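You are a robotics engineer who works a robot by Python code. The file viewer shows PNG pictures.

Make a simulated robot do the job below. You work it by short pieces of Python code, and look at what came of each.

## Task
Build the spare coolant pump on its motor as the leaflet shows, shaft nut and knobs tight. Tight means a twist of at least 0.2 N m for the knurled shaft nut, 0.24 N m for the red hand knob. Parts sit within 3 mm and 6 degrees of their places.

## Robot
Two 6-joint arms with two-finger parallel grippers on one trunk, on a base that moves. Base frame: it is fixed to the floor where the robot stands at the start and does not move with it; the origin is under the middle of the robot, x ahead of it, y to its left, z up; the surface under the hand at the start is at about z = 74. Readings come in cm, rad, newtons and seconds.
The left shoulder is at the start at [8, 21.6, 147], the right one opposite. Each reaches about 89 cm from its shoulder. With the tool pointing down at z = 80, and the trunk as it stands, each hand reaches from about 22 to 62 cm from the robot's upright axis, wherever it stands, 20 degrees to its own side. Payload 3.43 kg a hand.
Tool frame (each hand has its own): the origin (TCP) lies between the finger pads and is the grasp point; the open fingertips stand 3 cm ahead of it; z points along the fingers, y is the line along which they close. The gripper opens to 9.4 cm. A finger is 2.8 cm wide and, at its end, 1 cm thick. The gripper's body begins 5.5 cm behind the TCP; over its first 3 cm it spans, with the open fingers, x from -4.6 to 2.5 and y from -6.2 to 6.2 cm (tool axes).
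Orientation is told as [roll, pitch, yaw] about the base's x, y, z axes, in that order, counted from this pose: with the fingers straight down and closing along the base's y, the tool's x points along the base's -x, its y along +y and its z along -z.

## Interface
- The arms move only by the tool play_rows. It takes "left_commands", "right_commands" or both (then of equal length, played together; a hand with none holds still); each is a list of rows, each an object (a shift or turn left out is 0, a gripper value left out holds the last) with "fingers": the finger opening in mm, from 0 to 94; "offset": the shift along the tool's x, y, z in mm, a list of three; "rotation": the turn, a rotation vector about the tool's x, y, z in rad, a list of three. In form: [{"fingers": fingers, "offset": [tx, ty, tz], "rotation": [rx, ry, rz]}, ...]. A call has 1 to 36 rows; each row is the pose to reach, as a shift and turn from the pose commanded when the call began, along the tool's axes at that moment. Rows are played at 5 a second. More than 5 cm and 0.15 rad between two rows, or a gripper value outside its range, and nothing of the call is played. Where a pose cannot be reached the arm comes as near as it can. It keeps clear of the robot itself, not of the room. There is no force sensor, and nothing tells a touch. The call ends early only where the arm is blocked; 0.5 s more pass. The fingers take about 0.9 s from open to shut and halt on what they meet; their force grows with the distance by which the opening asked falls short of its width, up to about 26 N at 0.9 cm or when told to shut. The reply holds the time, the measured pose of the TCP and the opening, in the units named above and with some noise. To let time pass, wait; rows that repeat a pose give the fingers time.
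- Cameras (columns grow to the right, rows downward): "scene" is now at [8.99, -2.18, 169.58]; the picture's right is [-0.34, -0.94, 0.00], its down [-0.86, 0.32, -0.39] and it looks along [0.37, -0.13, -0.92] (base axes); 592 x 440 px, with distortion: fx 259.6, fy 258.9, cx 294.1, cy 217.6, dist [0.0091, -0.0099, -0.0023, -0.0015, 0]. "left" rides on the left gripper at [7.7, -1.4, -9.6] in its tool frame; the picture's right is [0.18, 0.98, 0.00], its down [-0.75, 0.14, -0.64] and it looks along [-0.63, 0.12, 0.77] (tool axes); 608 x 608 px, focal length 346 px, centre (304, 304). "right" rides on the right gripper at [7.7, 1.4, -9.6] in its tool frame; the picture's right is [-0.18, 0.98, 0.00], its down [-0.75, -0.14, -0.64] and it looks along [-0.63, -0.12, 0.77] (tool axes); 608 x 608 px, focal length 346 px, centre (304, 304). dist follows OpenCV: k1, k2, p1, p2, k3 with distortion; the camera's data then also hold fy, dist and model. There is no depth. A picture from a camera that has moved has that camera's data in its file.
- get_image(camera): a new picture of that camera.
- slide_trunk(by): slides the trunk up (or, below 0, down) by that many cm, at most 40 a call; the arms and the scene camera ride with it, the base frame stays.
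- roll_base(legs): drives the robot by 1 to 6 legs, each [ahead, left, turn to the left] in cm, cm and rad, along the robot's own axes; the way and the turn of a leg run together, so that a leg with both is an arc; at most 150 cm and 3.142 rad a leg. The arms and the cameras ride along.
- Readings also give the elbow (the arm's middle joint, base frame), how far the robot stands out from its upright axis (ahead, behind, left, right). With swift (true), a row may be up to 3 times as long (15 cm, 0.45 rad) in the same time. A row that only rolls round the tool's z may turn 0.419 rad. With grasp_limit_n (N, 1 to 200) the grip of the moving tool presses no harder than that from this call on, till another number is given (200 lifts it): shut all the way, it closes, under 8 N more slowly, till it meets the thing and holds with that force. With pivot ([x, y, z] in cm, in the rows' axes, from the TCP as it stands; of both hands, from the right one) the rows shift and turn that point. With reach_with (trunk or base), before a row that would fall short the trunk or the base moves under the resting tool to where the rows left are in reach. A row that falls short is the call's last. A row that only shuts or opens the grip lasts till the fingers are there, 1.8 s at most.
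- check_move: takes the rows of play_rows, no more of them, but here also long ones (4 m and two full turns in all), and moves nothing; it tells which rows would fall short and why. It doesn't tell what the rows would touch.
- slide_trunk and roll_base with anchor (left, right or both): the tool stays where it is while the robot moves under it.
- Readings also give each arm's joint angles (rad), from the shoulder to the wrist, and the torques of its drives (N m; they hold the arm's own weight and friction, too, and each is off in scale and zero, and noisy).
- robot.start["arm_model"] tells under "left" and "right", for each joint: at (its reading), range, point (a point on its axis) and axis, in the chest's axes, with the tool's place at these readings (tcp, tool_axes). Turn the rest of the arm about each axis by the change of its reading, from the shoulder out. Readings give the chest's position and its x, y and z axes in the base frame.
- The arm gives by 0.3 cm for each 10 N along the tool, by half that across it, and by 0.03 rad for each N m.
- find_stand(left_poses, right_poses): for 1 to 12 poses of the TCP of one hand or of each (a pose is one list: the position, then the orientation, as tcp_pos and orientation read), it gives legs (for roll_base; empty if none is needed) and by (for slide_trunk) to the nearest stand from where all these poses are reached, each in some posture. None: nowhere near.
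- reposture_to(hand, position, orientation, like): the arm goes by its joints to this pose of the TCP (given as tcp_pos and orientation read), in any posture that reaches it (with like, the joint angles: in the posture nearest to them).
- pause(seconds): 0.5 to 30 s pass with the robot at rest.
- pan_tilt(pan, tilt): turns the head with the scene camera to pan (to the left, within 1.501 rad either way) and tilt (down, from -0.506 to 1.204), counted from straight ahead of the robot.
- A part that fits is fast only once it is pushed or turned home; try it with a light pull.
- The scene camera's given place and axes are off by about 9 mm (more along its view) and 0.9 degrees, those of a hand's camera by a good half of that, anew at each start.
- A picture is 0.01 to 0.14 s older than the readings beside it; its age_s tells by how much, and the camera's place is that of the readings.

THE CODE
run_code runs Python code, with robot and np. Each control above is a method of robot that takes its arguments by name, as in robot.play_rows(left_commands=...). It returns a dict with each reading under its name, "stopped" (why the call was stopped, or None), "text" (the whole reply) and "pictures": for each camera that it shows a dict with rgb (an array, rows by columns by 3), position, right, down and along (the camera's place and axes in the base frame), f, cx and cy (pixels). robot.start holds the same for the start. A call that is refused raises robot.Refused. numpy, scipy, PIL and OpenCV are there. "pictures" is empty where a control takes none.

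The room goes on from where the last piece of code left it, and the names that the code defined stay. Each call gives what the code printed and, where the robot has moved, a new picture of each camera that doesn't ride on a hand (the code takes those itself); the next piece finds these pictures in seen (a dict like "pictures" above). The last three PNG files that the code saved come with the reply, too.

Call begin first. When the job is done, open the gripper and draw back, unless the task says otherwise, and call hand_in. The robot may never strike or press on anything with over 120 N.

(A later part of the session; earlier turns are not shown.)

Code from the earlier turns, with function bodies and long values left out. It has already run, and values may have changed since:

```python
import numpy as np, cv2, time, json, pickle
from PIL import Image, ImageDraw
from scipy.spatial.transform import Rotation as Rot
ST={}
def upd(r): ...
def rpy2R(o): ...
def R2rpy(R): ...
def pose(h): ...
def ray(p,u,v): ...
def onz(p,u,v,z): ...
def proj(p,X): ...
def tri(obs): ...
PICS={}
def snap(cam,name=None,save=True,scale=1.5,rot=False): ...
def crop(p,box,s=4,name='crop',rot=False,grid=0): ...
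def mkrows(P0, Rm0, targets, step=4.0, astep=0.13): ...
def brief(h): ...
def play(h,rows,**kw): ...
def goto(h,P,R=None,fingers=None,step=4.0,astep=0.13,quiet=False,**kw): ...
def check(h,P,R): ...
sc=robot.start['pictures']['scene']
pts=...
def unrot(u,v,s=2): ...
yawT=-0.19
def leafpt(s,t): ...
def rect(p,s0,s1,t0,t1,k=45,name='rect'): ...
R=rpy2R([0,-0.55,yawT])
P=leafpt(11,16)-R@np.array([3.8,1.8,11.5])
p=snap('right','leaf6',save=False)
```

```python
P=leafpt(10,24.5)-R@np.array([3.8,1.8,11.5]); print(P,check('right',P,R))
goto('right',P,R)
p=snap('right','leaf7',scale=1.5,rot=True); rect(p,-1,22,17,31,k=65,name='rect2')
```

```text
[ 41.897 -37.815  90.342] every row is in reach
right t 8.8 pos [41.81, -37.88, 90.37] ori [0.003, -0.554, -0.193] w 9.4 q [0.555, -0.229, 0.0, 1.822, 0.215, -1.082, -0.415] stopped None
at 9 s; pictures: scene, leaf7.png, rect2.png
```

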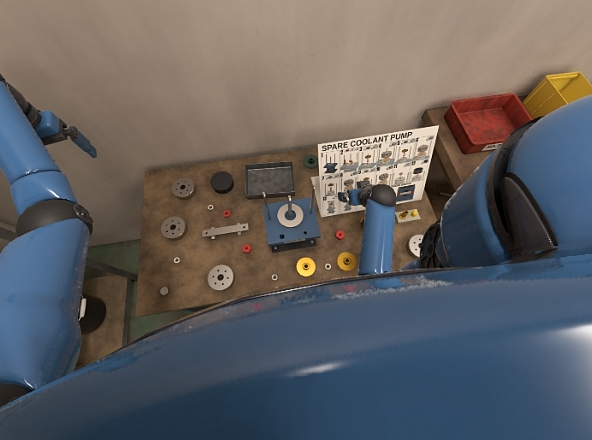

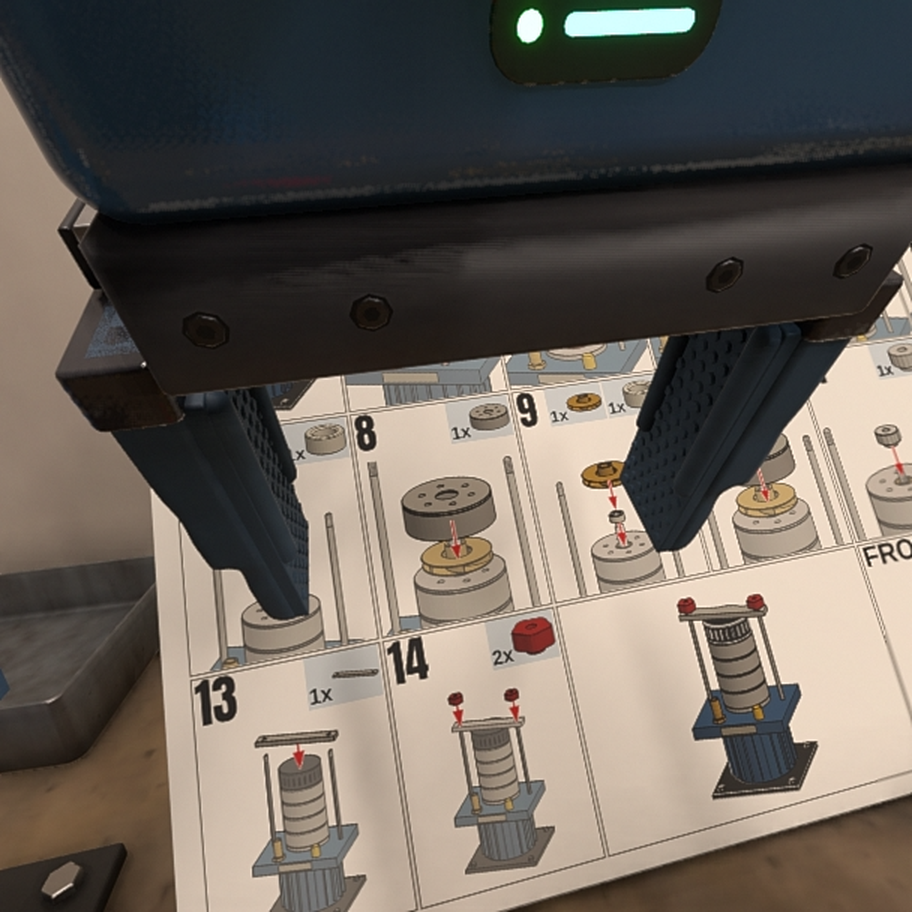

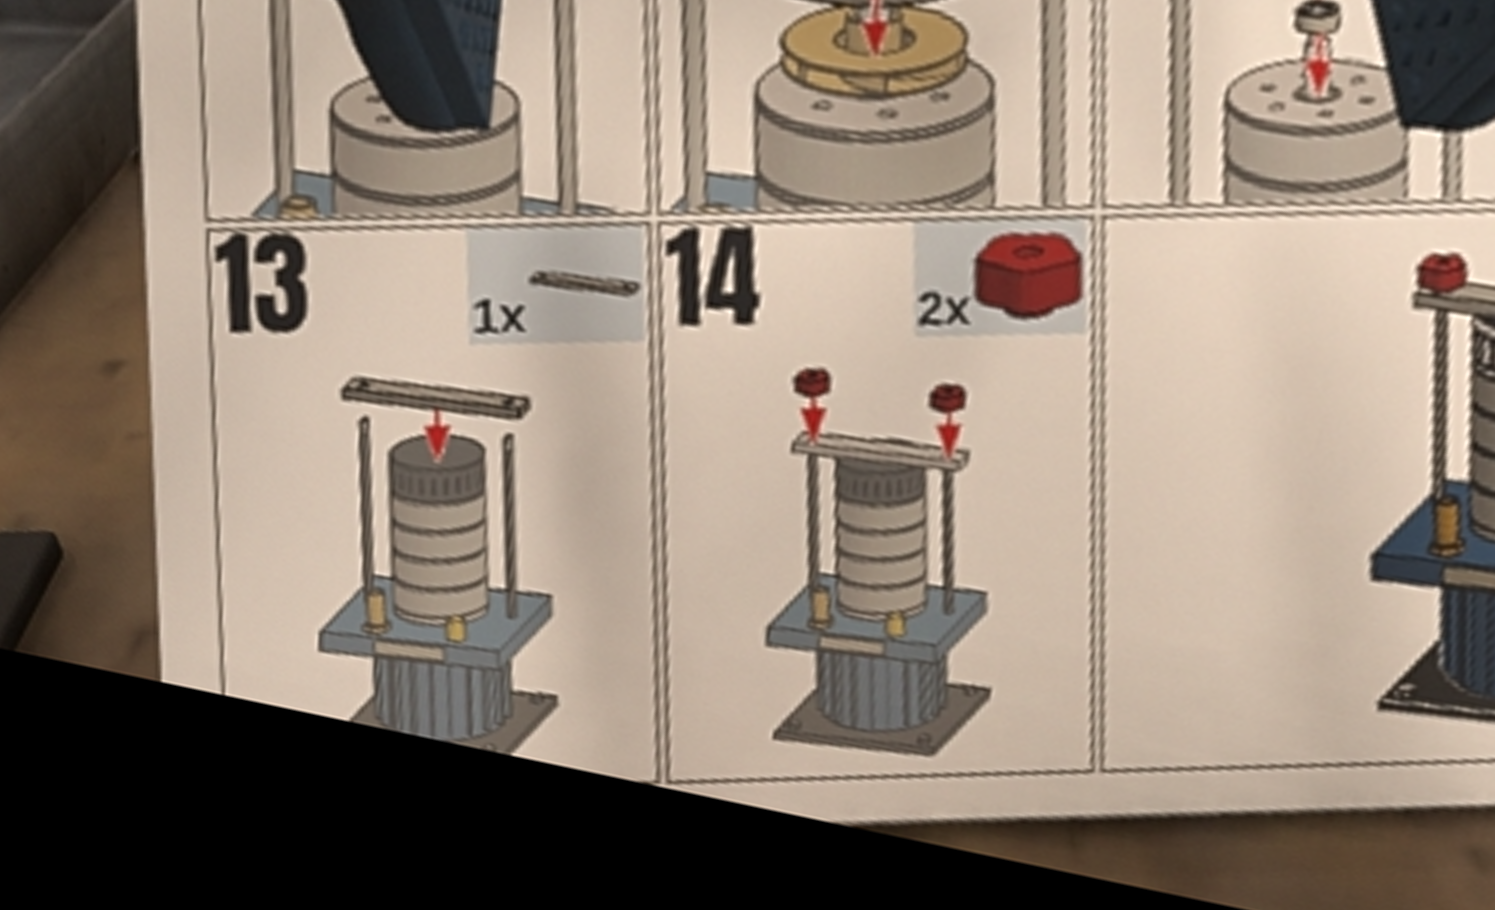

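```python
goto('right',[33,-42,98],[0,-0.1,yawT])
p=snap('right','sR1',scale=2,rot=True)
goto('right',[25,-48,94],[0,0.0,yawT])
p=snap('right','sR2',scale=2,rot=True)
goto('right',[25,-28,94],[0,0.0,yawT])
p=snap('right','sR3',scale=2,rot=True)
```

```text
right t 10.0 pos [33.13, -41.86, 97.92] ori [-0.002, -0.096, -0.188] w 9.4 q [0.71, -0.113, 0.0, 2.049, 0.047, -1.852, -0.508] stopped None
right t 11.1 pos [24.94, -48.29, 94.14] ori [0.004, -0.002, -0.187] w 9.4 q [1.007, -0.101, 0.0, 1.918, 0.003, -1.819, -0.819] stopped None
right t 12.6 pos [25.17, -42.42, 94.34] ori [0.004, 0.0, -0.187] w 9.4 q [0.887, -0.23, 0.0, 2.04, 0.003, -1.812, -0.696] stopped None
at 13 s; pictures: scene, sR1.png, sR2.png, sR3.png
```

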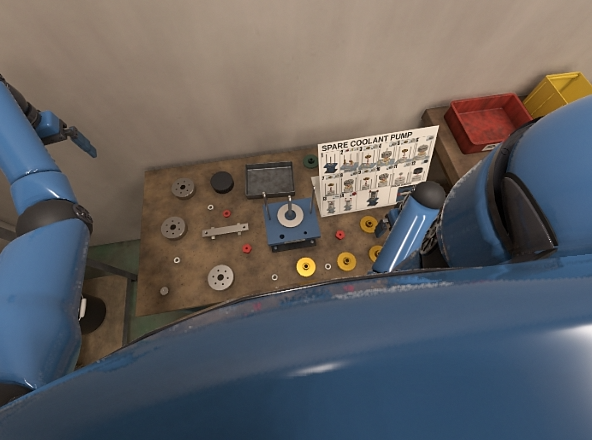

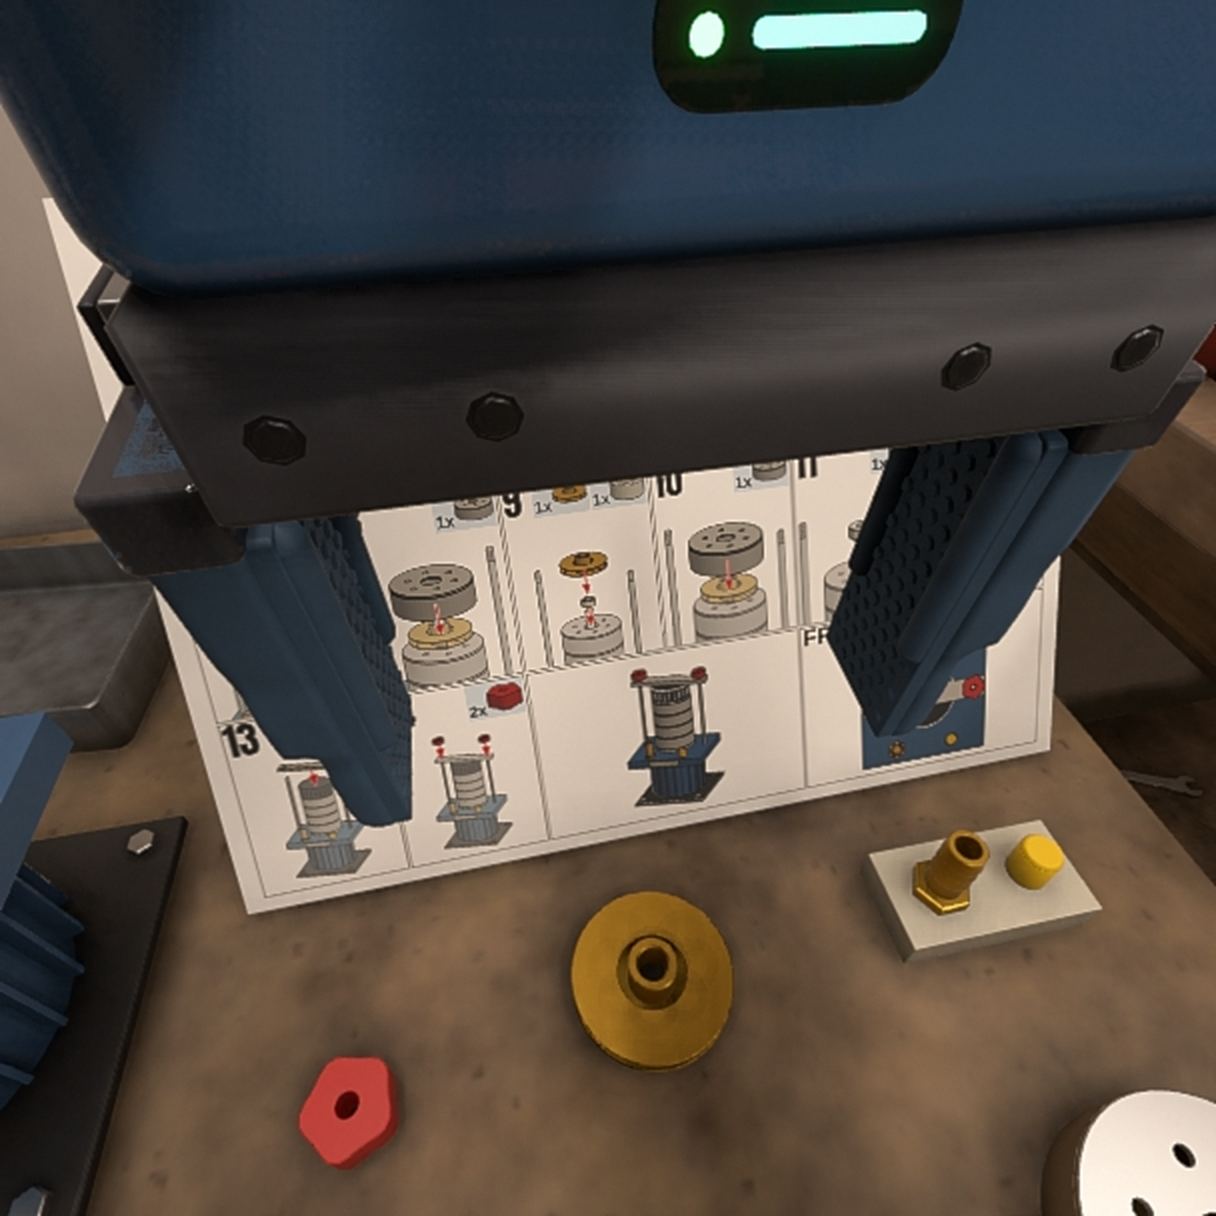

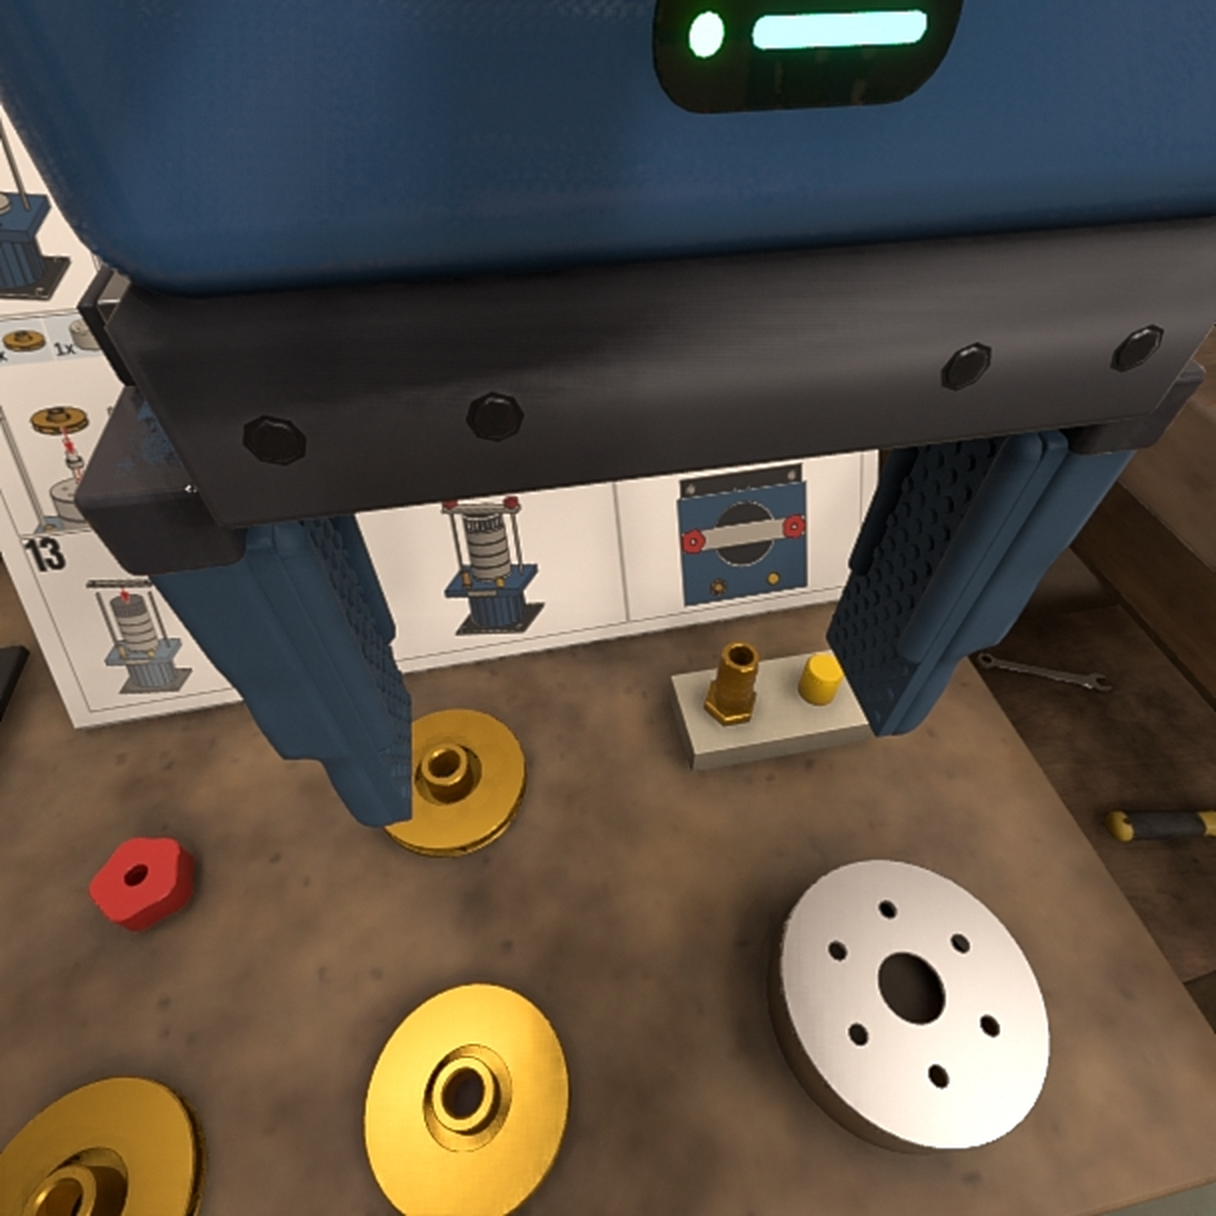

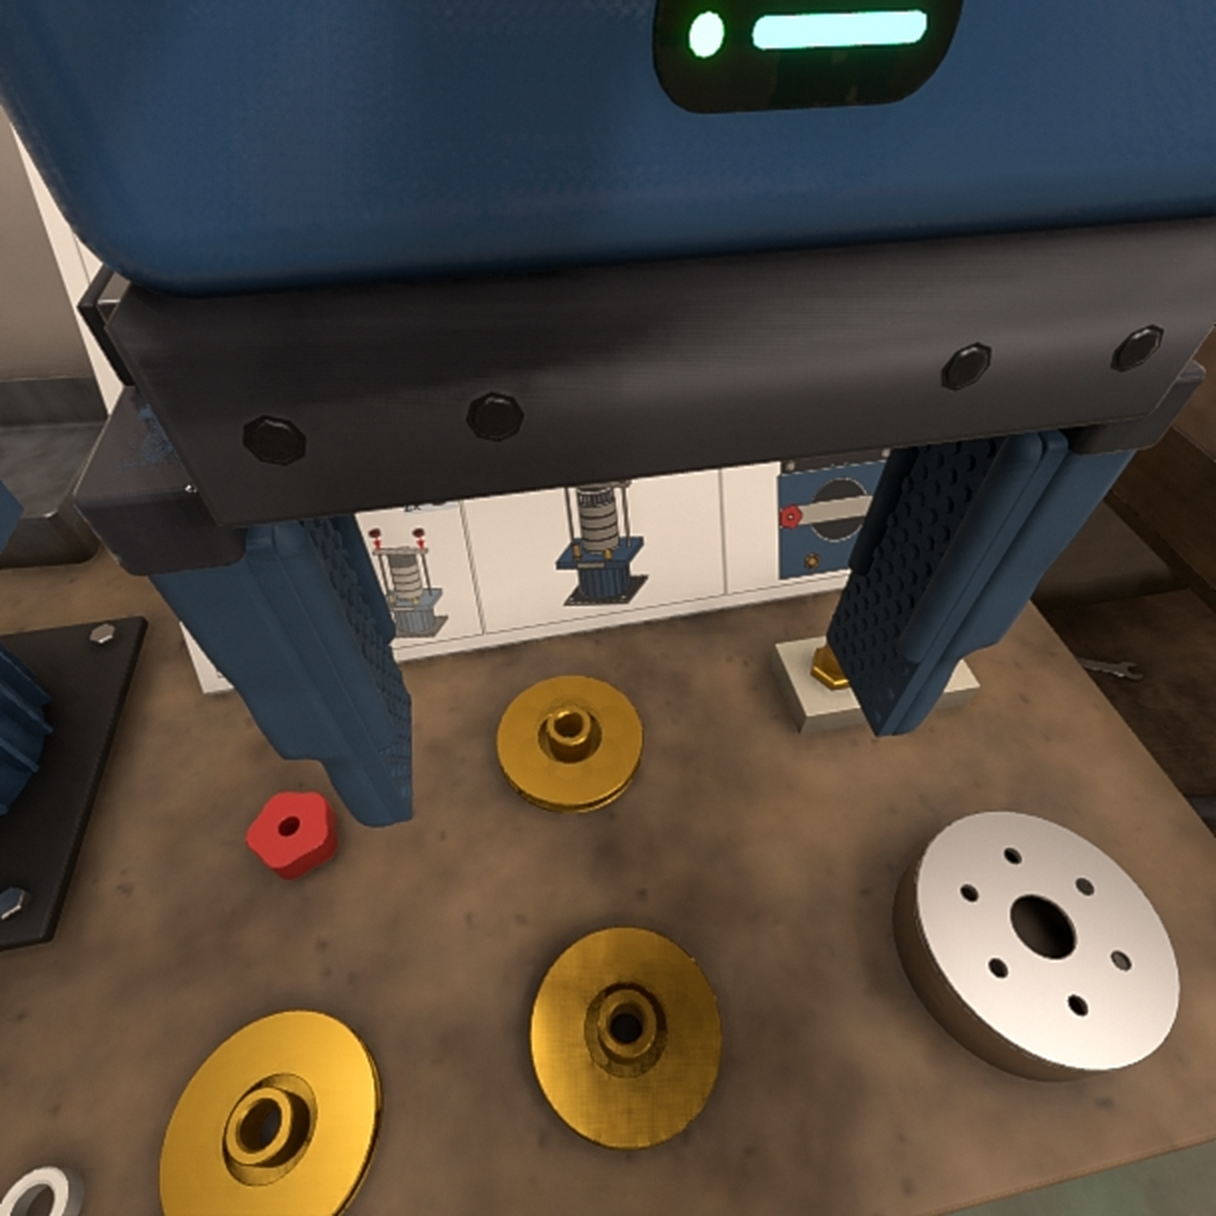

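```python
print(check('right',[25,-28,94],[0,0,yawT]))
r=robot.pause(seconds=0.5); upd(r); print(r['text'])
lib2=r'''
AM=robot.start['arm_model']
def fk(h,q,chest=None,full=False):
    m=AM[h]; T=np.eye(4); pts=[];axs=[]
    for i in range(7):
        a=np.array(m['axis'][i]);p=np.array(m['point'][i])
        pts.append(T[:3,:3]@p+T[:3,3]);axs.append(T[:3,:3]@a)
        if i==2: continue
        Rr=Rot.from_rotvec(a/np.linalg.norm(a)*(q[i]-m['at'][i])).as_matrix()
        Ti=np.eye(4);Ti[:3,:3]=Rr;Ti[:3,3]=p-Rr@p; T=T@Ti
    P=T[:3,:3]@np.array(m['tcp'])+T[:3,3]; R=T[:3,:3]@np.array(m['tool_axes']).T
    c=np.array(ST['chest position']) if chest is None else np.array(chest[0]); C=np.array(ST['chest axes']).T if chest is None else chest[1]
    if full: return c+C@P,C@R,c+np.array(pts)@C.T,np.array(axs)@C.T
    return c+C@P,C@R
def jac(h,q,chest=None):
    P,R,pts,axs=fk(h,q,chest,True)
    return np.array([np.r_[np.cross(a,P-p),a] for p,a in zip(pts,axs)]).T
def ik(h,P,R,q0=None,chest=None):
    q=np.array(ST[h+'_joint angles'] if q0 is None else q0,float)
    for it in range(60):
        p,r=fk(h,q,chest); e=np.r_[(np.array(P)-p)/30,Rot.from_matrix(R@r.T).as_rotvec()]
        if np.linalg.norm(e)<1e-4: break
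        J=jac(h,q,chest);J[:3]/=30
        dq=J.T@np.linalg.solve(J@J.T+1e-4*np.eye(6),e); q+=dq*min(1,.3/np.abs(dq).max())
    rg=np.array(AM[h]['range']); mar=np.minimum(q-rg[:,0],rg[:,1]-q); mar[2]=9
    return q,(mar.min() if np.linalg.norm(e)<1e-3 else -9)
'''
exec(lib2); open('lib2.py','w').write(lib2)
for h in('left','right'):
    P,R=fk(h,ST[h+'_joint angles']); print(P,R2rpy(R),pose(h)[0])
```

```text
right hand would fall short: row 1, 2, 3, 4 (row 1: the arm would meet the robot's body; short by 3.6 cm and 0.0 rad; no clear posture reaches the last pose from here; it does with the base -7.1 cm ahead and 7.1 to the left; it does with the tool turned by [-0.262, 0.052, 0.0] rad about the base axes; with reach_with the robot looks for a place from which the rows are in reach)
time: 13.1
left_tcp_pos: [68.08, 36.91, 115.27]
left_orientation: [0.0, 0.0, 0.0]
left_gripper_width: 9.39
left_joint angles: [0.25, 0.918, 0.0, 1.019, 0.0, -1.937, -0.25]
left_joint torques: [-0.31, 20.75, -0.24, 6.65, 0.15, -0.19, -0.05]
left_elbow: [38.28, 29.16, 128.09]
right_tcp_pos: [25.17, -42.41, 94.36]
right_orientation: [0.004, -0.002, -0.187]
right_gripper_width: 9.4
right_joint angles: [0.887, -0.23, 0.0, 2.04, 0.003, -1.812, -0.696]
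right_joint torques: [-0.06, 4.87, -0.04, 6.65, -0.04, -0.05, -0.01]
right_elbow: [4.96, -18.16, 110.55]
trunk travel left (down, up): [-80.1, 3.9]
robot x, y, heading: [-0.14, -0.33, 0.003]
stands out: [72.7, 33.3, 43.1, 48.8]
chest position: [-0.03, -0.04, 146.96]
chest axes: [[1.0, 0.0, -0.0002], [0.0, 1.0, -0.0002], [0.0002, 0.0002, 1.0]]
head pan, tilt: [-0.351, 1.168]
[ 68.023  36.863 115.314] [-0. -0.  0.] [ 68.08  36.91 115.27]
[ 25.056 -42.529  94.284] [ 0.003 -0.    -0.19 ] [ 25.17 -42.41  94.36]
at 13 s; pictures: scene
```

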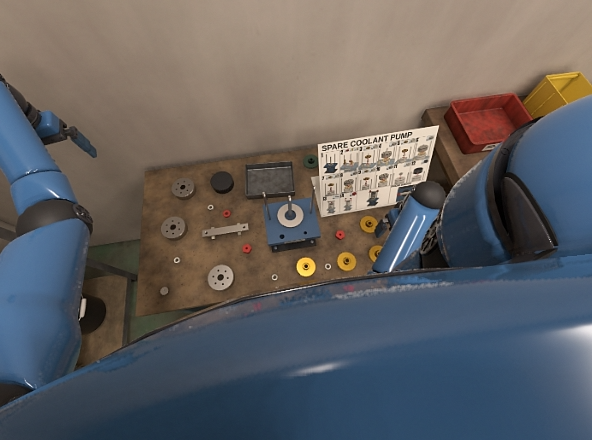

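```python
goto('left',[66,18,100],[0,-0.15,yawT])
p=snap('left','sL1',scale=2,rot=True)
goto('left',[50,20,98],[0,-0.1,yawT])
p=snap('left','sL2',scale=2,rot=True)
goto('left',[38,26,95],[0,0,yawT])
p=snap('left','sL3',scale=2,rot=True)
```

```text
left t 15.1 pos [66.15, 17.78, 100.09] ori [-0.002, -0.154, -0.193] w 9.39 q [-0.056, 0.59, 0.0, 1.143, 0.021, -1.58, -0.134] stopped None
left t 16.7 pos [49.78, 20.33, 97.87] ori [0.002, -0.101, -0.187] w 9.39 q [-0.026, 0.136, 0.0, 1.765, 0.012, -1.803, -0.155] stopped None
left t 18.0 pos [38.01, 25.93, 95.09] ori [-0.001, 0.005, -0.188] w 9.39 q [0.143, -0.133, 0.0, 1.977, -0.002, -1.847, -0.33] stopped None
at 18 s; pictures: scene, sL1.png, sL2.png, sL3.png
```

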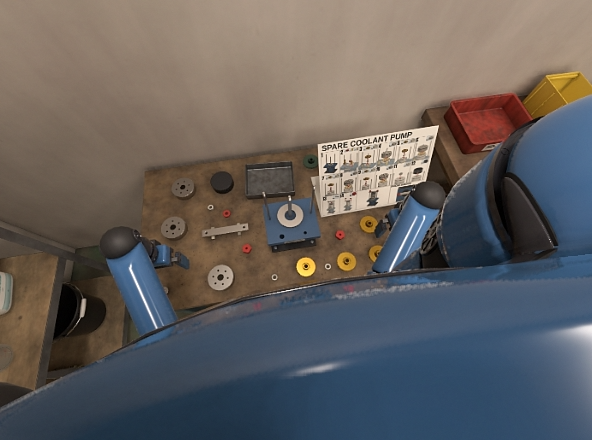

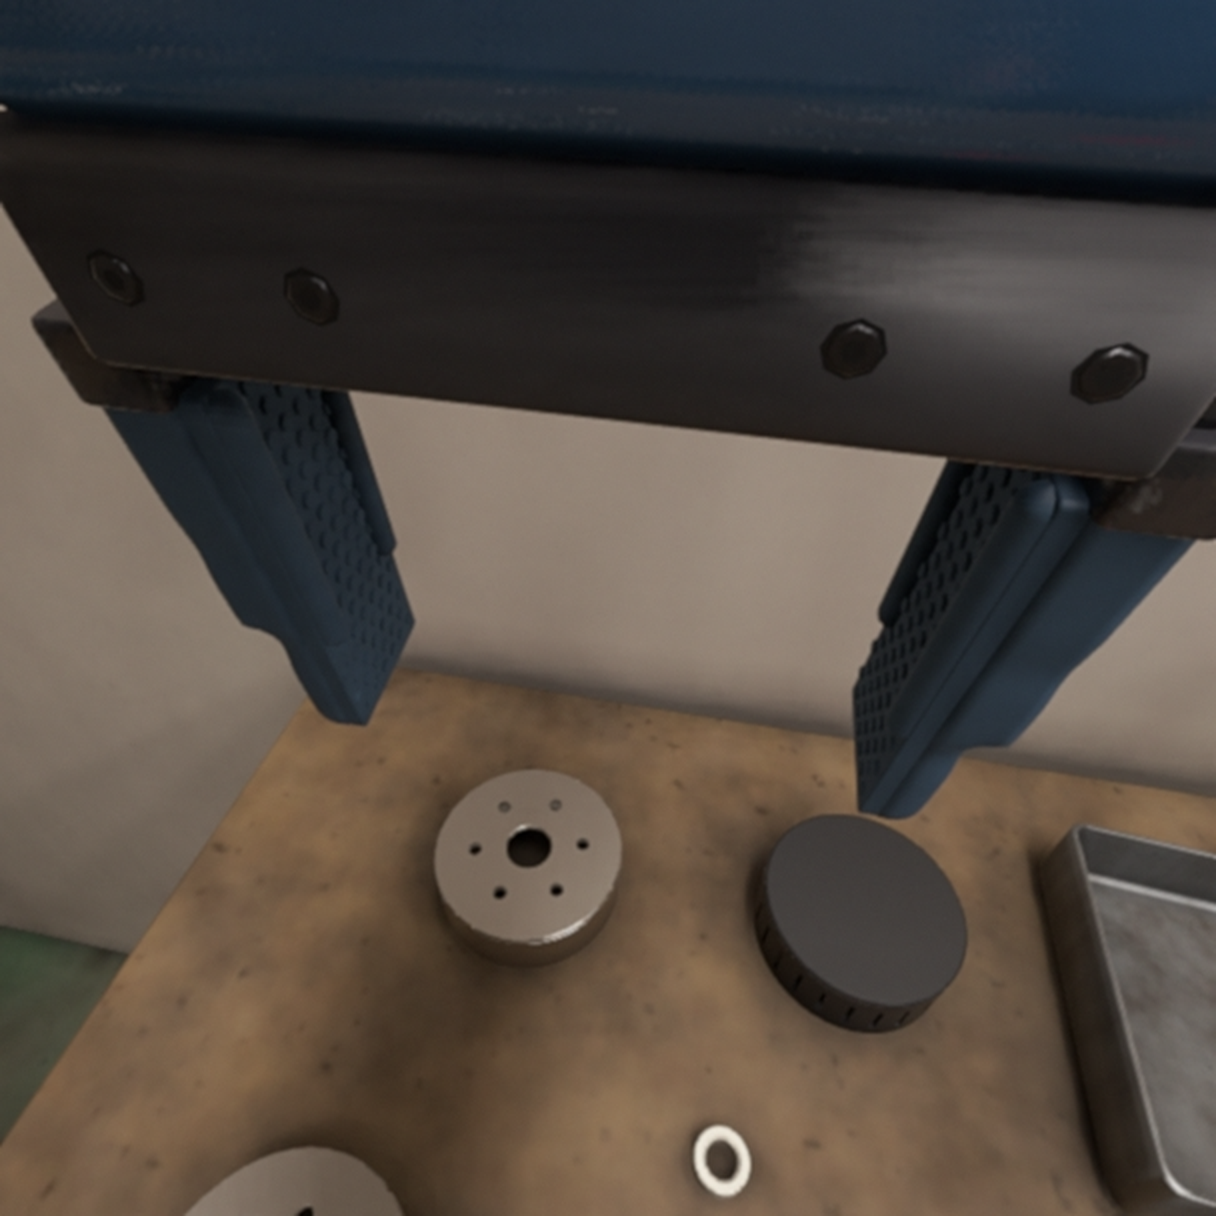

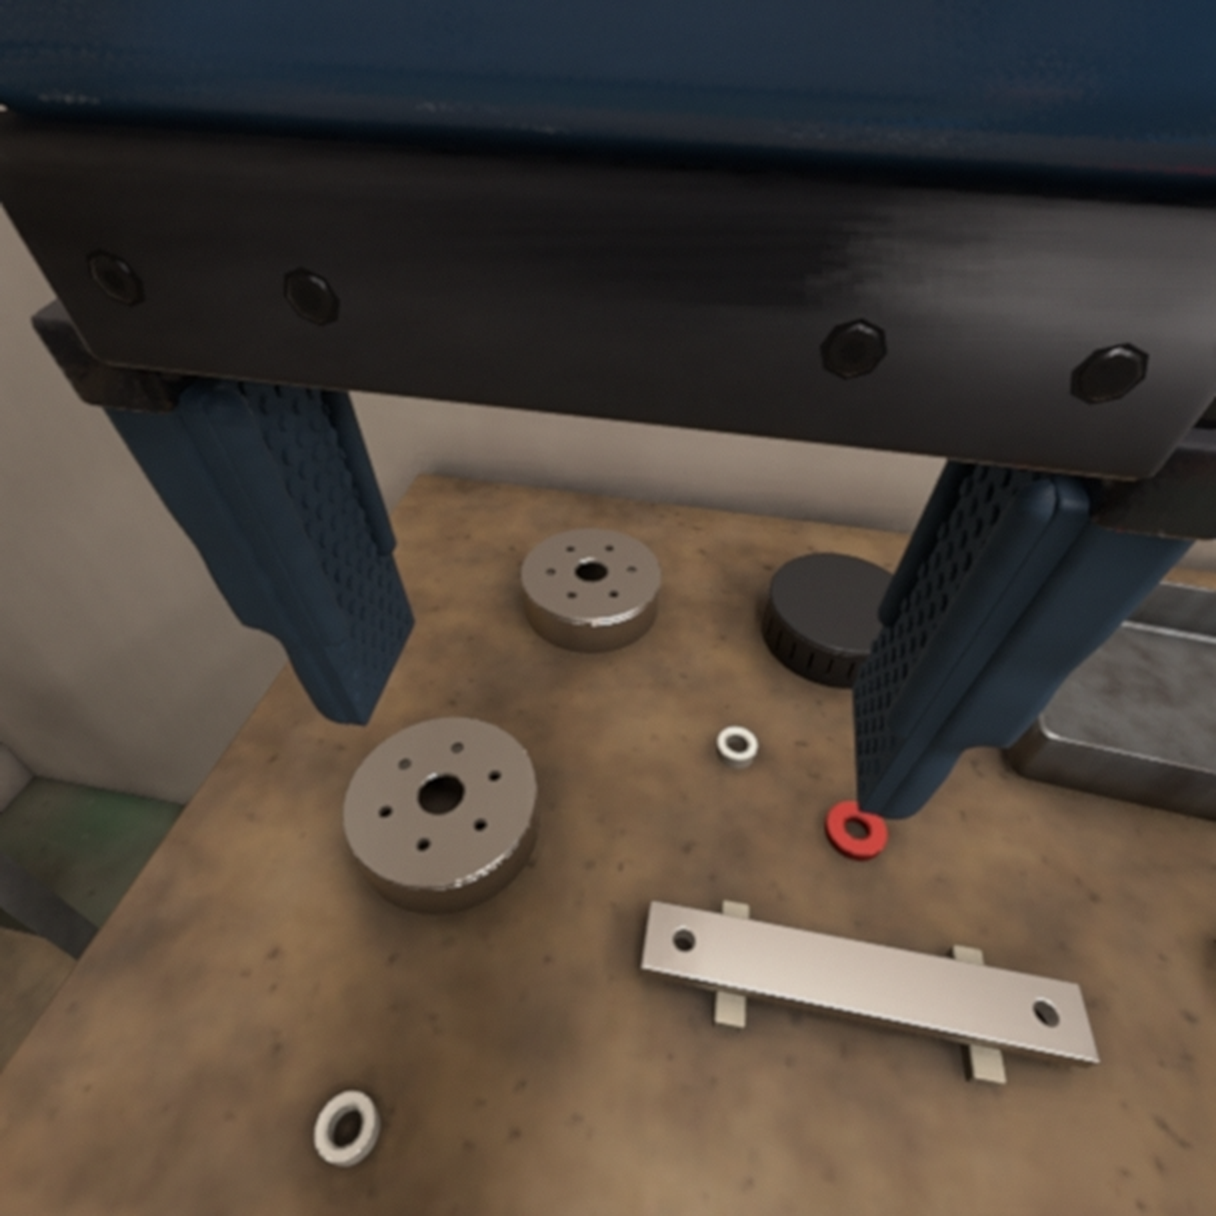

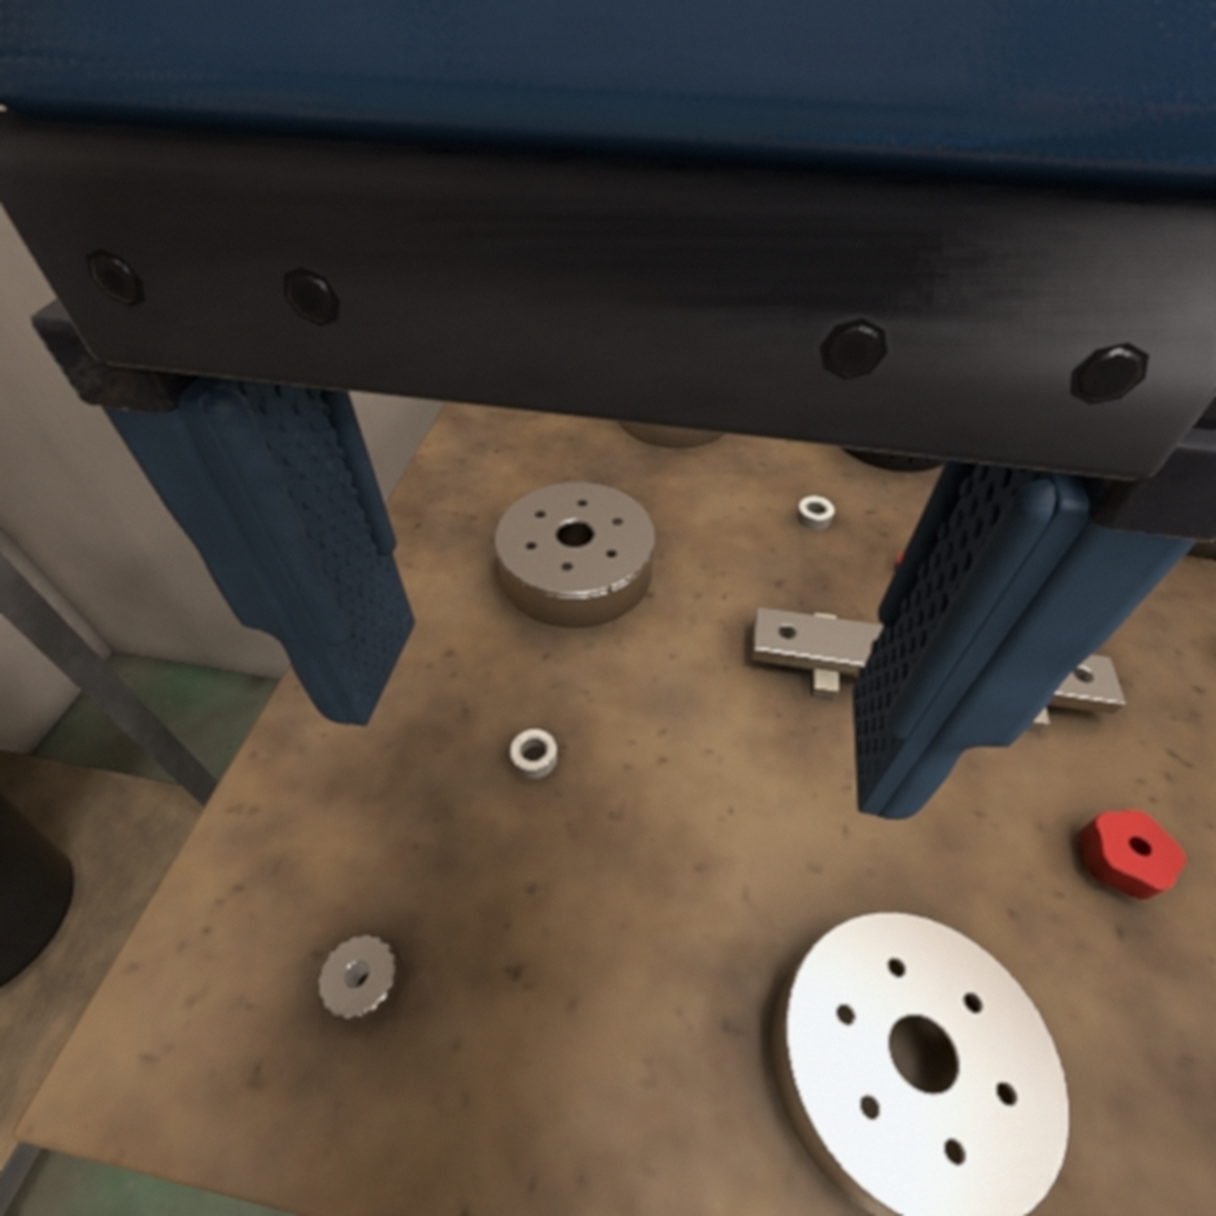

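```python
r=upd(robot.roll_base(legs=[[-6,-3,-0.19]])); print(r['text'])
r=upd(robot.pan_tilt(pan=0,tilt=1.1))
p=snap('scene','sc1',scale=2.5)
```

```text
time: 19.7
left_tcp_pos: [35.84, 15.75, 95.15]
left_orientation: [0.002, 0.002, -0.379]
left_gripper_width: 9.39
left_joint angles: [0.141, -0.133, 0.0, 1.976, -0.002, -1.848, -0.33]
left_joint torques: [-0.57, 5.16, 0.04, 6.99, 0.03, -0.15, -0.02]
left_elbow: [4.44, 17.09, 110.51]
right_tcp_pos: [10.16, -49.01, 94.17]
right_orientation: [0.006, -0.002, -0.379]
right_gripper_width: 9.4
right_joint angles: [0.887, -0.23, 0.0, 2.04, 0.003, -1.812, -0.698]
right_joint torques: [0.01, 4.95, -0.1, 6.51, 0.07, 0.0, -0.03]
right_elbow: [-4.76, -20.84, 110.71]
trunk travel left (down, up): [-80.1, 3.9]
robot x, y, heading: [-6.17, -2.74, -0.192]
stands out: [42.8, 38.8, 35.3, 48.9]
chest position: [-6.44, -2.53, 146.92]
chest axes: [[0.9818, -0.1898, 0.0016], [0.1898, 0.9818, 0.001], [-0.0018, -0.0007, 1.0]]
head pan, tilt: [-0.351, 1.168]
at 21 s; pictures: scene, sc1.png
```

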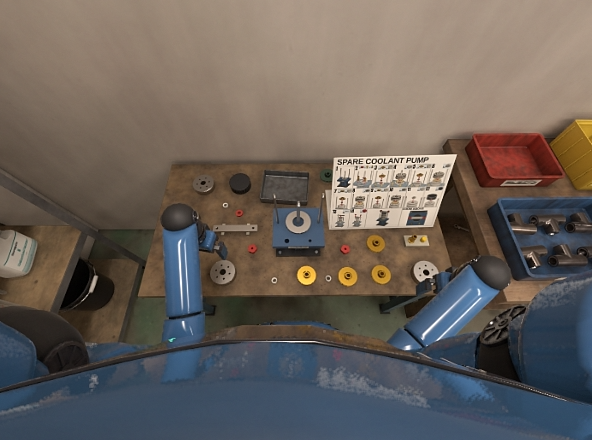

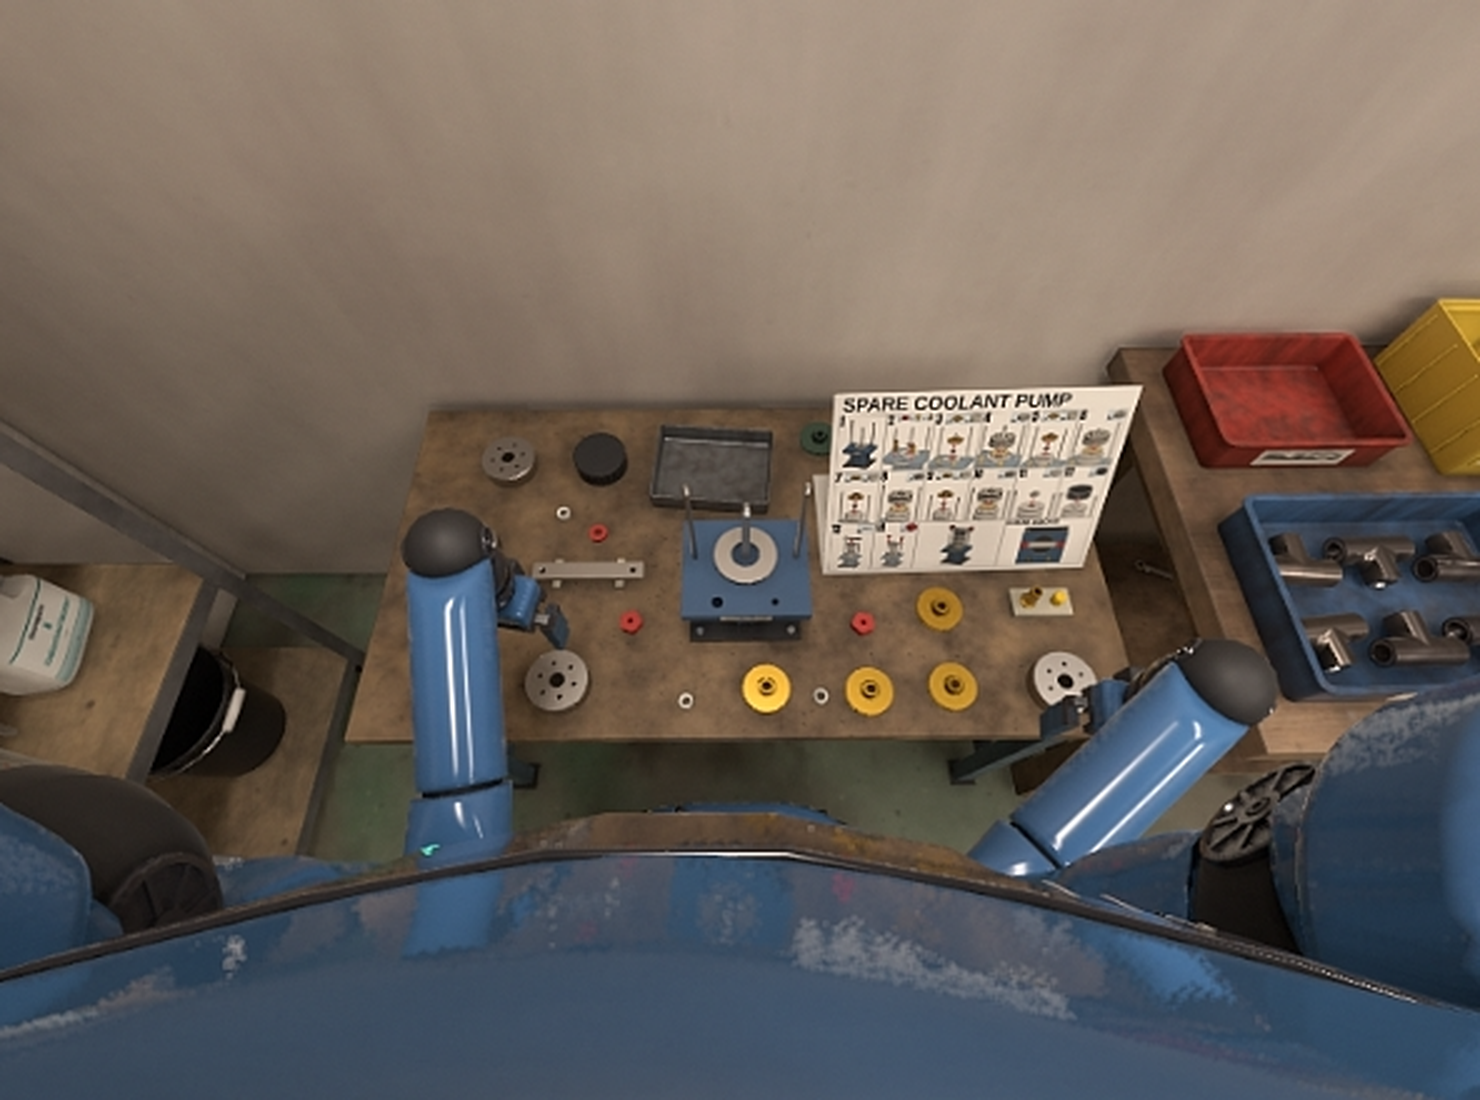

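```python
lib3=r'''
yawT=-0.19
WT=Rot.from_euler('z',-yawT).as_matrix()
def pose(h): return WT@np.array(ST[h+'_tcp_pos'],float), WT@rpy2R(ST[h+'_orientation'])
def chestT(): return WT@np.array(ST['chest position']), WT@np.array(ST['chest axes']).T
def toT(p):
    p=dict(p)
    if not p.get('T'):
        for k in('position','right','down','along'): p[k]=WT@np.array(p[k])
        if 'tcp' in p: p['tcp']=WT@p['tcp'];p['R']=WT@p['R']
        p['T']=True
    return p
HE={}
def applyHE(p):
    if p.get('cam') in HE:
        t,Rc,f=HE[p['cam']][:3]
        p['position']=p['tcp']+p['R']@t; C=p['R']@Rc
        p['right'],p['down'],p['along']=C.T; p['f']=f
        if len(HE[p['cam']])>3: p['cx'],p['cy']=HE[p['cam']][3]
    return p
def snap(cam,name=None,save=True,scale=1.5,rot=None):
    r=upd(robot.get_image(camera=cam)); p=toT(r['pictures'][cam]); p['cam']=cam
    if cam!='scene':
        p['tcp'],p['R']=pose(cam); p['grip']=ST[cam+'_gripper_width']; p['q']=list(ST[cam+'_joint angles'])
        p['nom']=(p['position'].copy(),np.array([p['right'],p['down'],p['along']]).T)
        applyHE(p)
    name=name or cam
    PICS[name]=p
    if rot is None: rot=cam!='scene'
    if save:
        im=Image.fromarray(p['rgb'])
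        if rot: im=im.rotate(180)
        if scale!=1: im=im.resize((int(im.width*scale),int(im.height*scale)),Image.LANCZOS)
        im.save(name+'.png')
    return p
def brief(h):
    P,R=pose(h)
    print(h,'t',ST['time'],'P',P.round(2),'rpy',R2rpy(R).round(3),'w',ST[h+'_gripper_width'],'q',np.round(ST[h+'_joint angles'],2),'' if not ST.get('stopped') else ST['stopped'])
_fk0=globals().get('_fk0',fk)
def fk(h,q,chest=None,full=False): return _fk0(h,q,chestT() if chest is None else chest,full)
def goto(h,P,R=None,fingers=None,step=4.0,astep=0.13,quiet=False,tol=1.0,**kw):
    P0,Rm0=pose(h)
    if R is None: R=Rm0
    R=np.array(R,float)
    if R.shape==(3,): R=rpy2R(R)
    rows=mkrows(P0,Rm0,[(P,R,fingers)],step,astep)
    assert len(rows)<=36
    r=play(h,rows,**kw)
    if not quiet: brief(h)
    P1,R1=pose(h)
    if np.linalg.norm(P1-P)>tol or Rot.from_matrix(R1.T@R).magnitude()>0.06:
        brief(h); raise RuntimeError('fell short: '+str(P1-P))
    return r
'''
exec(lib3); open('lib3.py','w').write(lib3)
for k in PICS: PICS[k]=toT(PICS[k])
sc0=toT(sc); sc1=PICS['sc1']
for k,a,b in [('rodL',(792,580),(686,488)),('rodR',(942,562),(808,485)),('shaft',(869,592),(747,505)),('holeL',(846,709),(717,602)),('holeR',(916,698),(775,601))]:
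    print(k,tri([(sc0,a[0]/3-.33,a[1]/3-.33),(sc1,b[0]/2.5-.3,b[1]/2.5-.3)]))
for k,(u,v) in pts.items(): print(k,onz(sc0,u/3-.33,v/3-.33,76))
brief('left');brief('right');print(chestT())
```

```text
rodL (array([ 47.351,   2.614, 101.174]), [array([-0.1,  0.1]), array([ 0.1, -0.1])])
rodR (array([ 43.896, -11.656, 107.071]), [array([ 0.5, -0.5]), array([-0.5,  0.4])])
shaft (array([ 45.428,  -4.897, 100.129]), [array([ 0.2, -0.2]), array([-0.2,  0.2])])
holeL (array([39.516, -0.864, 82.653]), [array([-0.1,  0.1]), array([ 0.1, -0. ])])
holeR (array([39.166, -9.156, 83.84 ]), [array([-0.,  0.]), array([0., 0.])])
stageA [69.461 36.339 76.   ]
stageB [52.148 39.913 76.   ]
stageC [30.148 22.935 76.   ]
cap [69.646 20.274 76.   ]
spA [58.495 25.477 76.   ]
spB [38.902 38.344 76.   ]
spC [27.067  3.932 76.   ]
spD [ 27.765 -15.805  76.   ]
redA [54.84  19.234 76.   ]
redB [39.27  12.738 76.   ]
redC [ 39.008 -22.754  76.   ]
nut [28.499 42.528 76.   ]
bar [47.872 20.157 76.   ]
impA [29.047 -7.914 76.   ]
impB [ 28.601 -22.968  76.   ]
impC [ 41.603 -35.029  76.   ]
green [ 74.136 -18.057  76.   ]
tray [67.303  0.49  76.   ]
motorbase [36.491 -4.443 76.   ]
leafBL [ 47.447 -17.599  76.   ]
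t1 [80.075 51.745 76.   ]
t2 [21.581 51.309 76.   ]
left t 21.0 P [32.34 22.31 95.18] rpy [ 0.002  0.003 -0.187] w 9.39 q [ 0.14 -0.13  0.    1.98 -0.   -1.85 -0.33] 
right t 21.0 P [ 19.35 -46.02  94.17] rpy [ 0.004 -0.002 -0.189] w 9.4 q [ 0.89 -0.23  0.    2.04  0.   -1.81 -0.7 ] 
(array([ -5.673,  -3.647, 146.97 ]), array([[ 1.   ,  0.001, -0.   ],
       [-0.001,  1.   , -0.   ],
       [ 0.   ,  0.   ,  1.   ]]))
at 21 s; pictures: none, as the robot has not moved
```

```python
views=[([30,-42,95],[0,-0.2,0]),([36,-40,92],[0,-0.5,-0.4]),([36,-32,92],[0.3,-0.3,-0.7]),([40,-34,100],[0.0,-0.5,0.0]),([38,-44,98],[0.35,-0.5,0.3]),([36,-50,92],[0.0,-0.2,0.7]),([36,-46,88],[0.3,0.0,0.3]),([35,-38,86],[-0.35,-0.1,0]),([38,-36,86],[0,-0.7,0]),([36,-40,88],[0,0.1,0]),([36,-42,92],[0,-0.1,1.3]),([36,-40,92],[0,-0.1,0.3]),([34,-36,92],[0,-0.1,-1.1]),([34,-36,95],[0,-0.2,0])]
for i,(P,o) in enumerate(views):
    q,m=ik('right',P,rpy2R(o)); print(i,q.round(2),round(m,2))
```

```text
0 [ 0.62 -0.18  0.    2.    0.12 -1.66 -0.6 ] 0.35
1 [ 0.42 -0.24  0.    1.9   0.01 -1.16 -0.02] 0.67
2 [ 0.29 -0.25  0.    1.93  0.17 -1.29  0.34] 0.64
3 [ 0.3  -0.15  0.    2.07  0.15 -1.44 -0.29] 0.49
4 [ 0.77  0.14  0.    1.65  0.62 -1.84 -1.01] 0.17
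5 [ 0.73  0.15  0.    1.55  0.2  -1.67 -1.41] 0.34
6 [ 0.64  0.26  0.    1.26  0.18 -1.76 -0.93] 0.24
7 [ 0.18 -0.11  0.    1.62 -0.33 -1.36 -0.12] 0.64
8 [ 0.45 -0.26  0.    1.65  0.41 -0.78 -0.65] 0.9
9 [ 0.39  0.09  0.    1.51 -0.04 -1.69 -0.4 ] 0.32
10 [ 0.51  0.07  0.    1.66  0.1  -1.75 -1.8 ] 0.26
11 [ 0.45 -0.01  0.    1.75  0.07 -1.67 -0.74] 0.34
12 [ 0.28 -0.1   0.    1.84 -0.07 -1.68  0.81] 0.33
13 [ 0.37 -0.16  0.    1.98  0.07 -1.64 -0.36] 0.37
at 21 s; pictures: none, as the robot has not moved
```

```python
def avgpose(h,n=4):
    Ps=[];Rs=[]
    for i in range(n):
        upd(robot.get_image(camera=h)); P,R=pose(h);Ps.append(P);Rs.append(R)
    return np.mean(Ps,0),Rot.from_matrix(Rs).mean().as_matrix(),np.std(Ps,0),Rot.from_matrix([Rs[0].T@r for r in Rs]).as_rotvec().std(0)
for i,(P,o) in enumerate(views):
    try: goto('right',P,o,quiet=True)
    except RuntimeError as e: print(i,e)
    upd(robot.pause(seconds=0.5))
    snap('right','cR%d'%i,save=False)
print(avgpose('right',8))
def sheet(names,name='sheet',cols=5,sz=304):
    rows=(len(names)+cols-1)//cols; S=Image.new('RGB',(cols*sz,rows*sz))
    for i,n in enumerate(names): S.paste(Image.fromarray(PICS[n]['rgb']).rotate(180).resize((sz,sz)),(i%cols*sz,i//cols*sz))
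    S.save(name+'.png')
sheet(['cR%d'%i for i in range(len(views))])
```

```text
(array([ 33.987, -35.928,  94.96 ]), array([[-0.979, -0.002,  0.205],
       [-0.003,  1.   , -0.003],
       [-0.205, -0.004, -0.979]]), array([0., 0., 0.]), array([0., 0., 0.]))
at 52 s; pictures: scene, sheet.png
```

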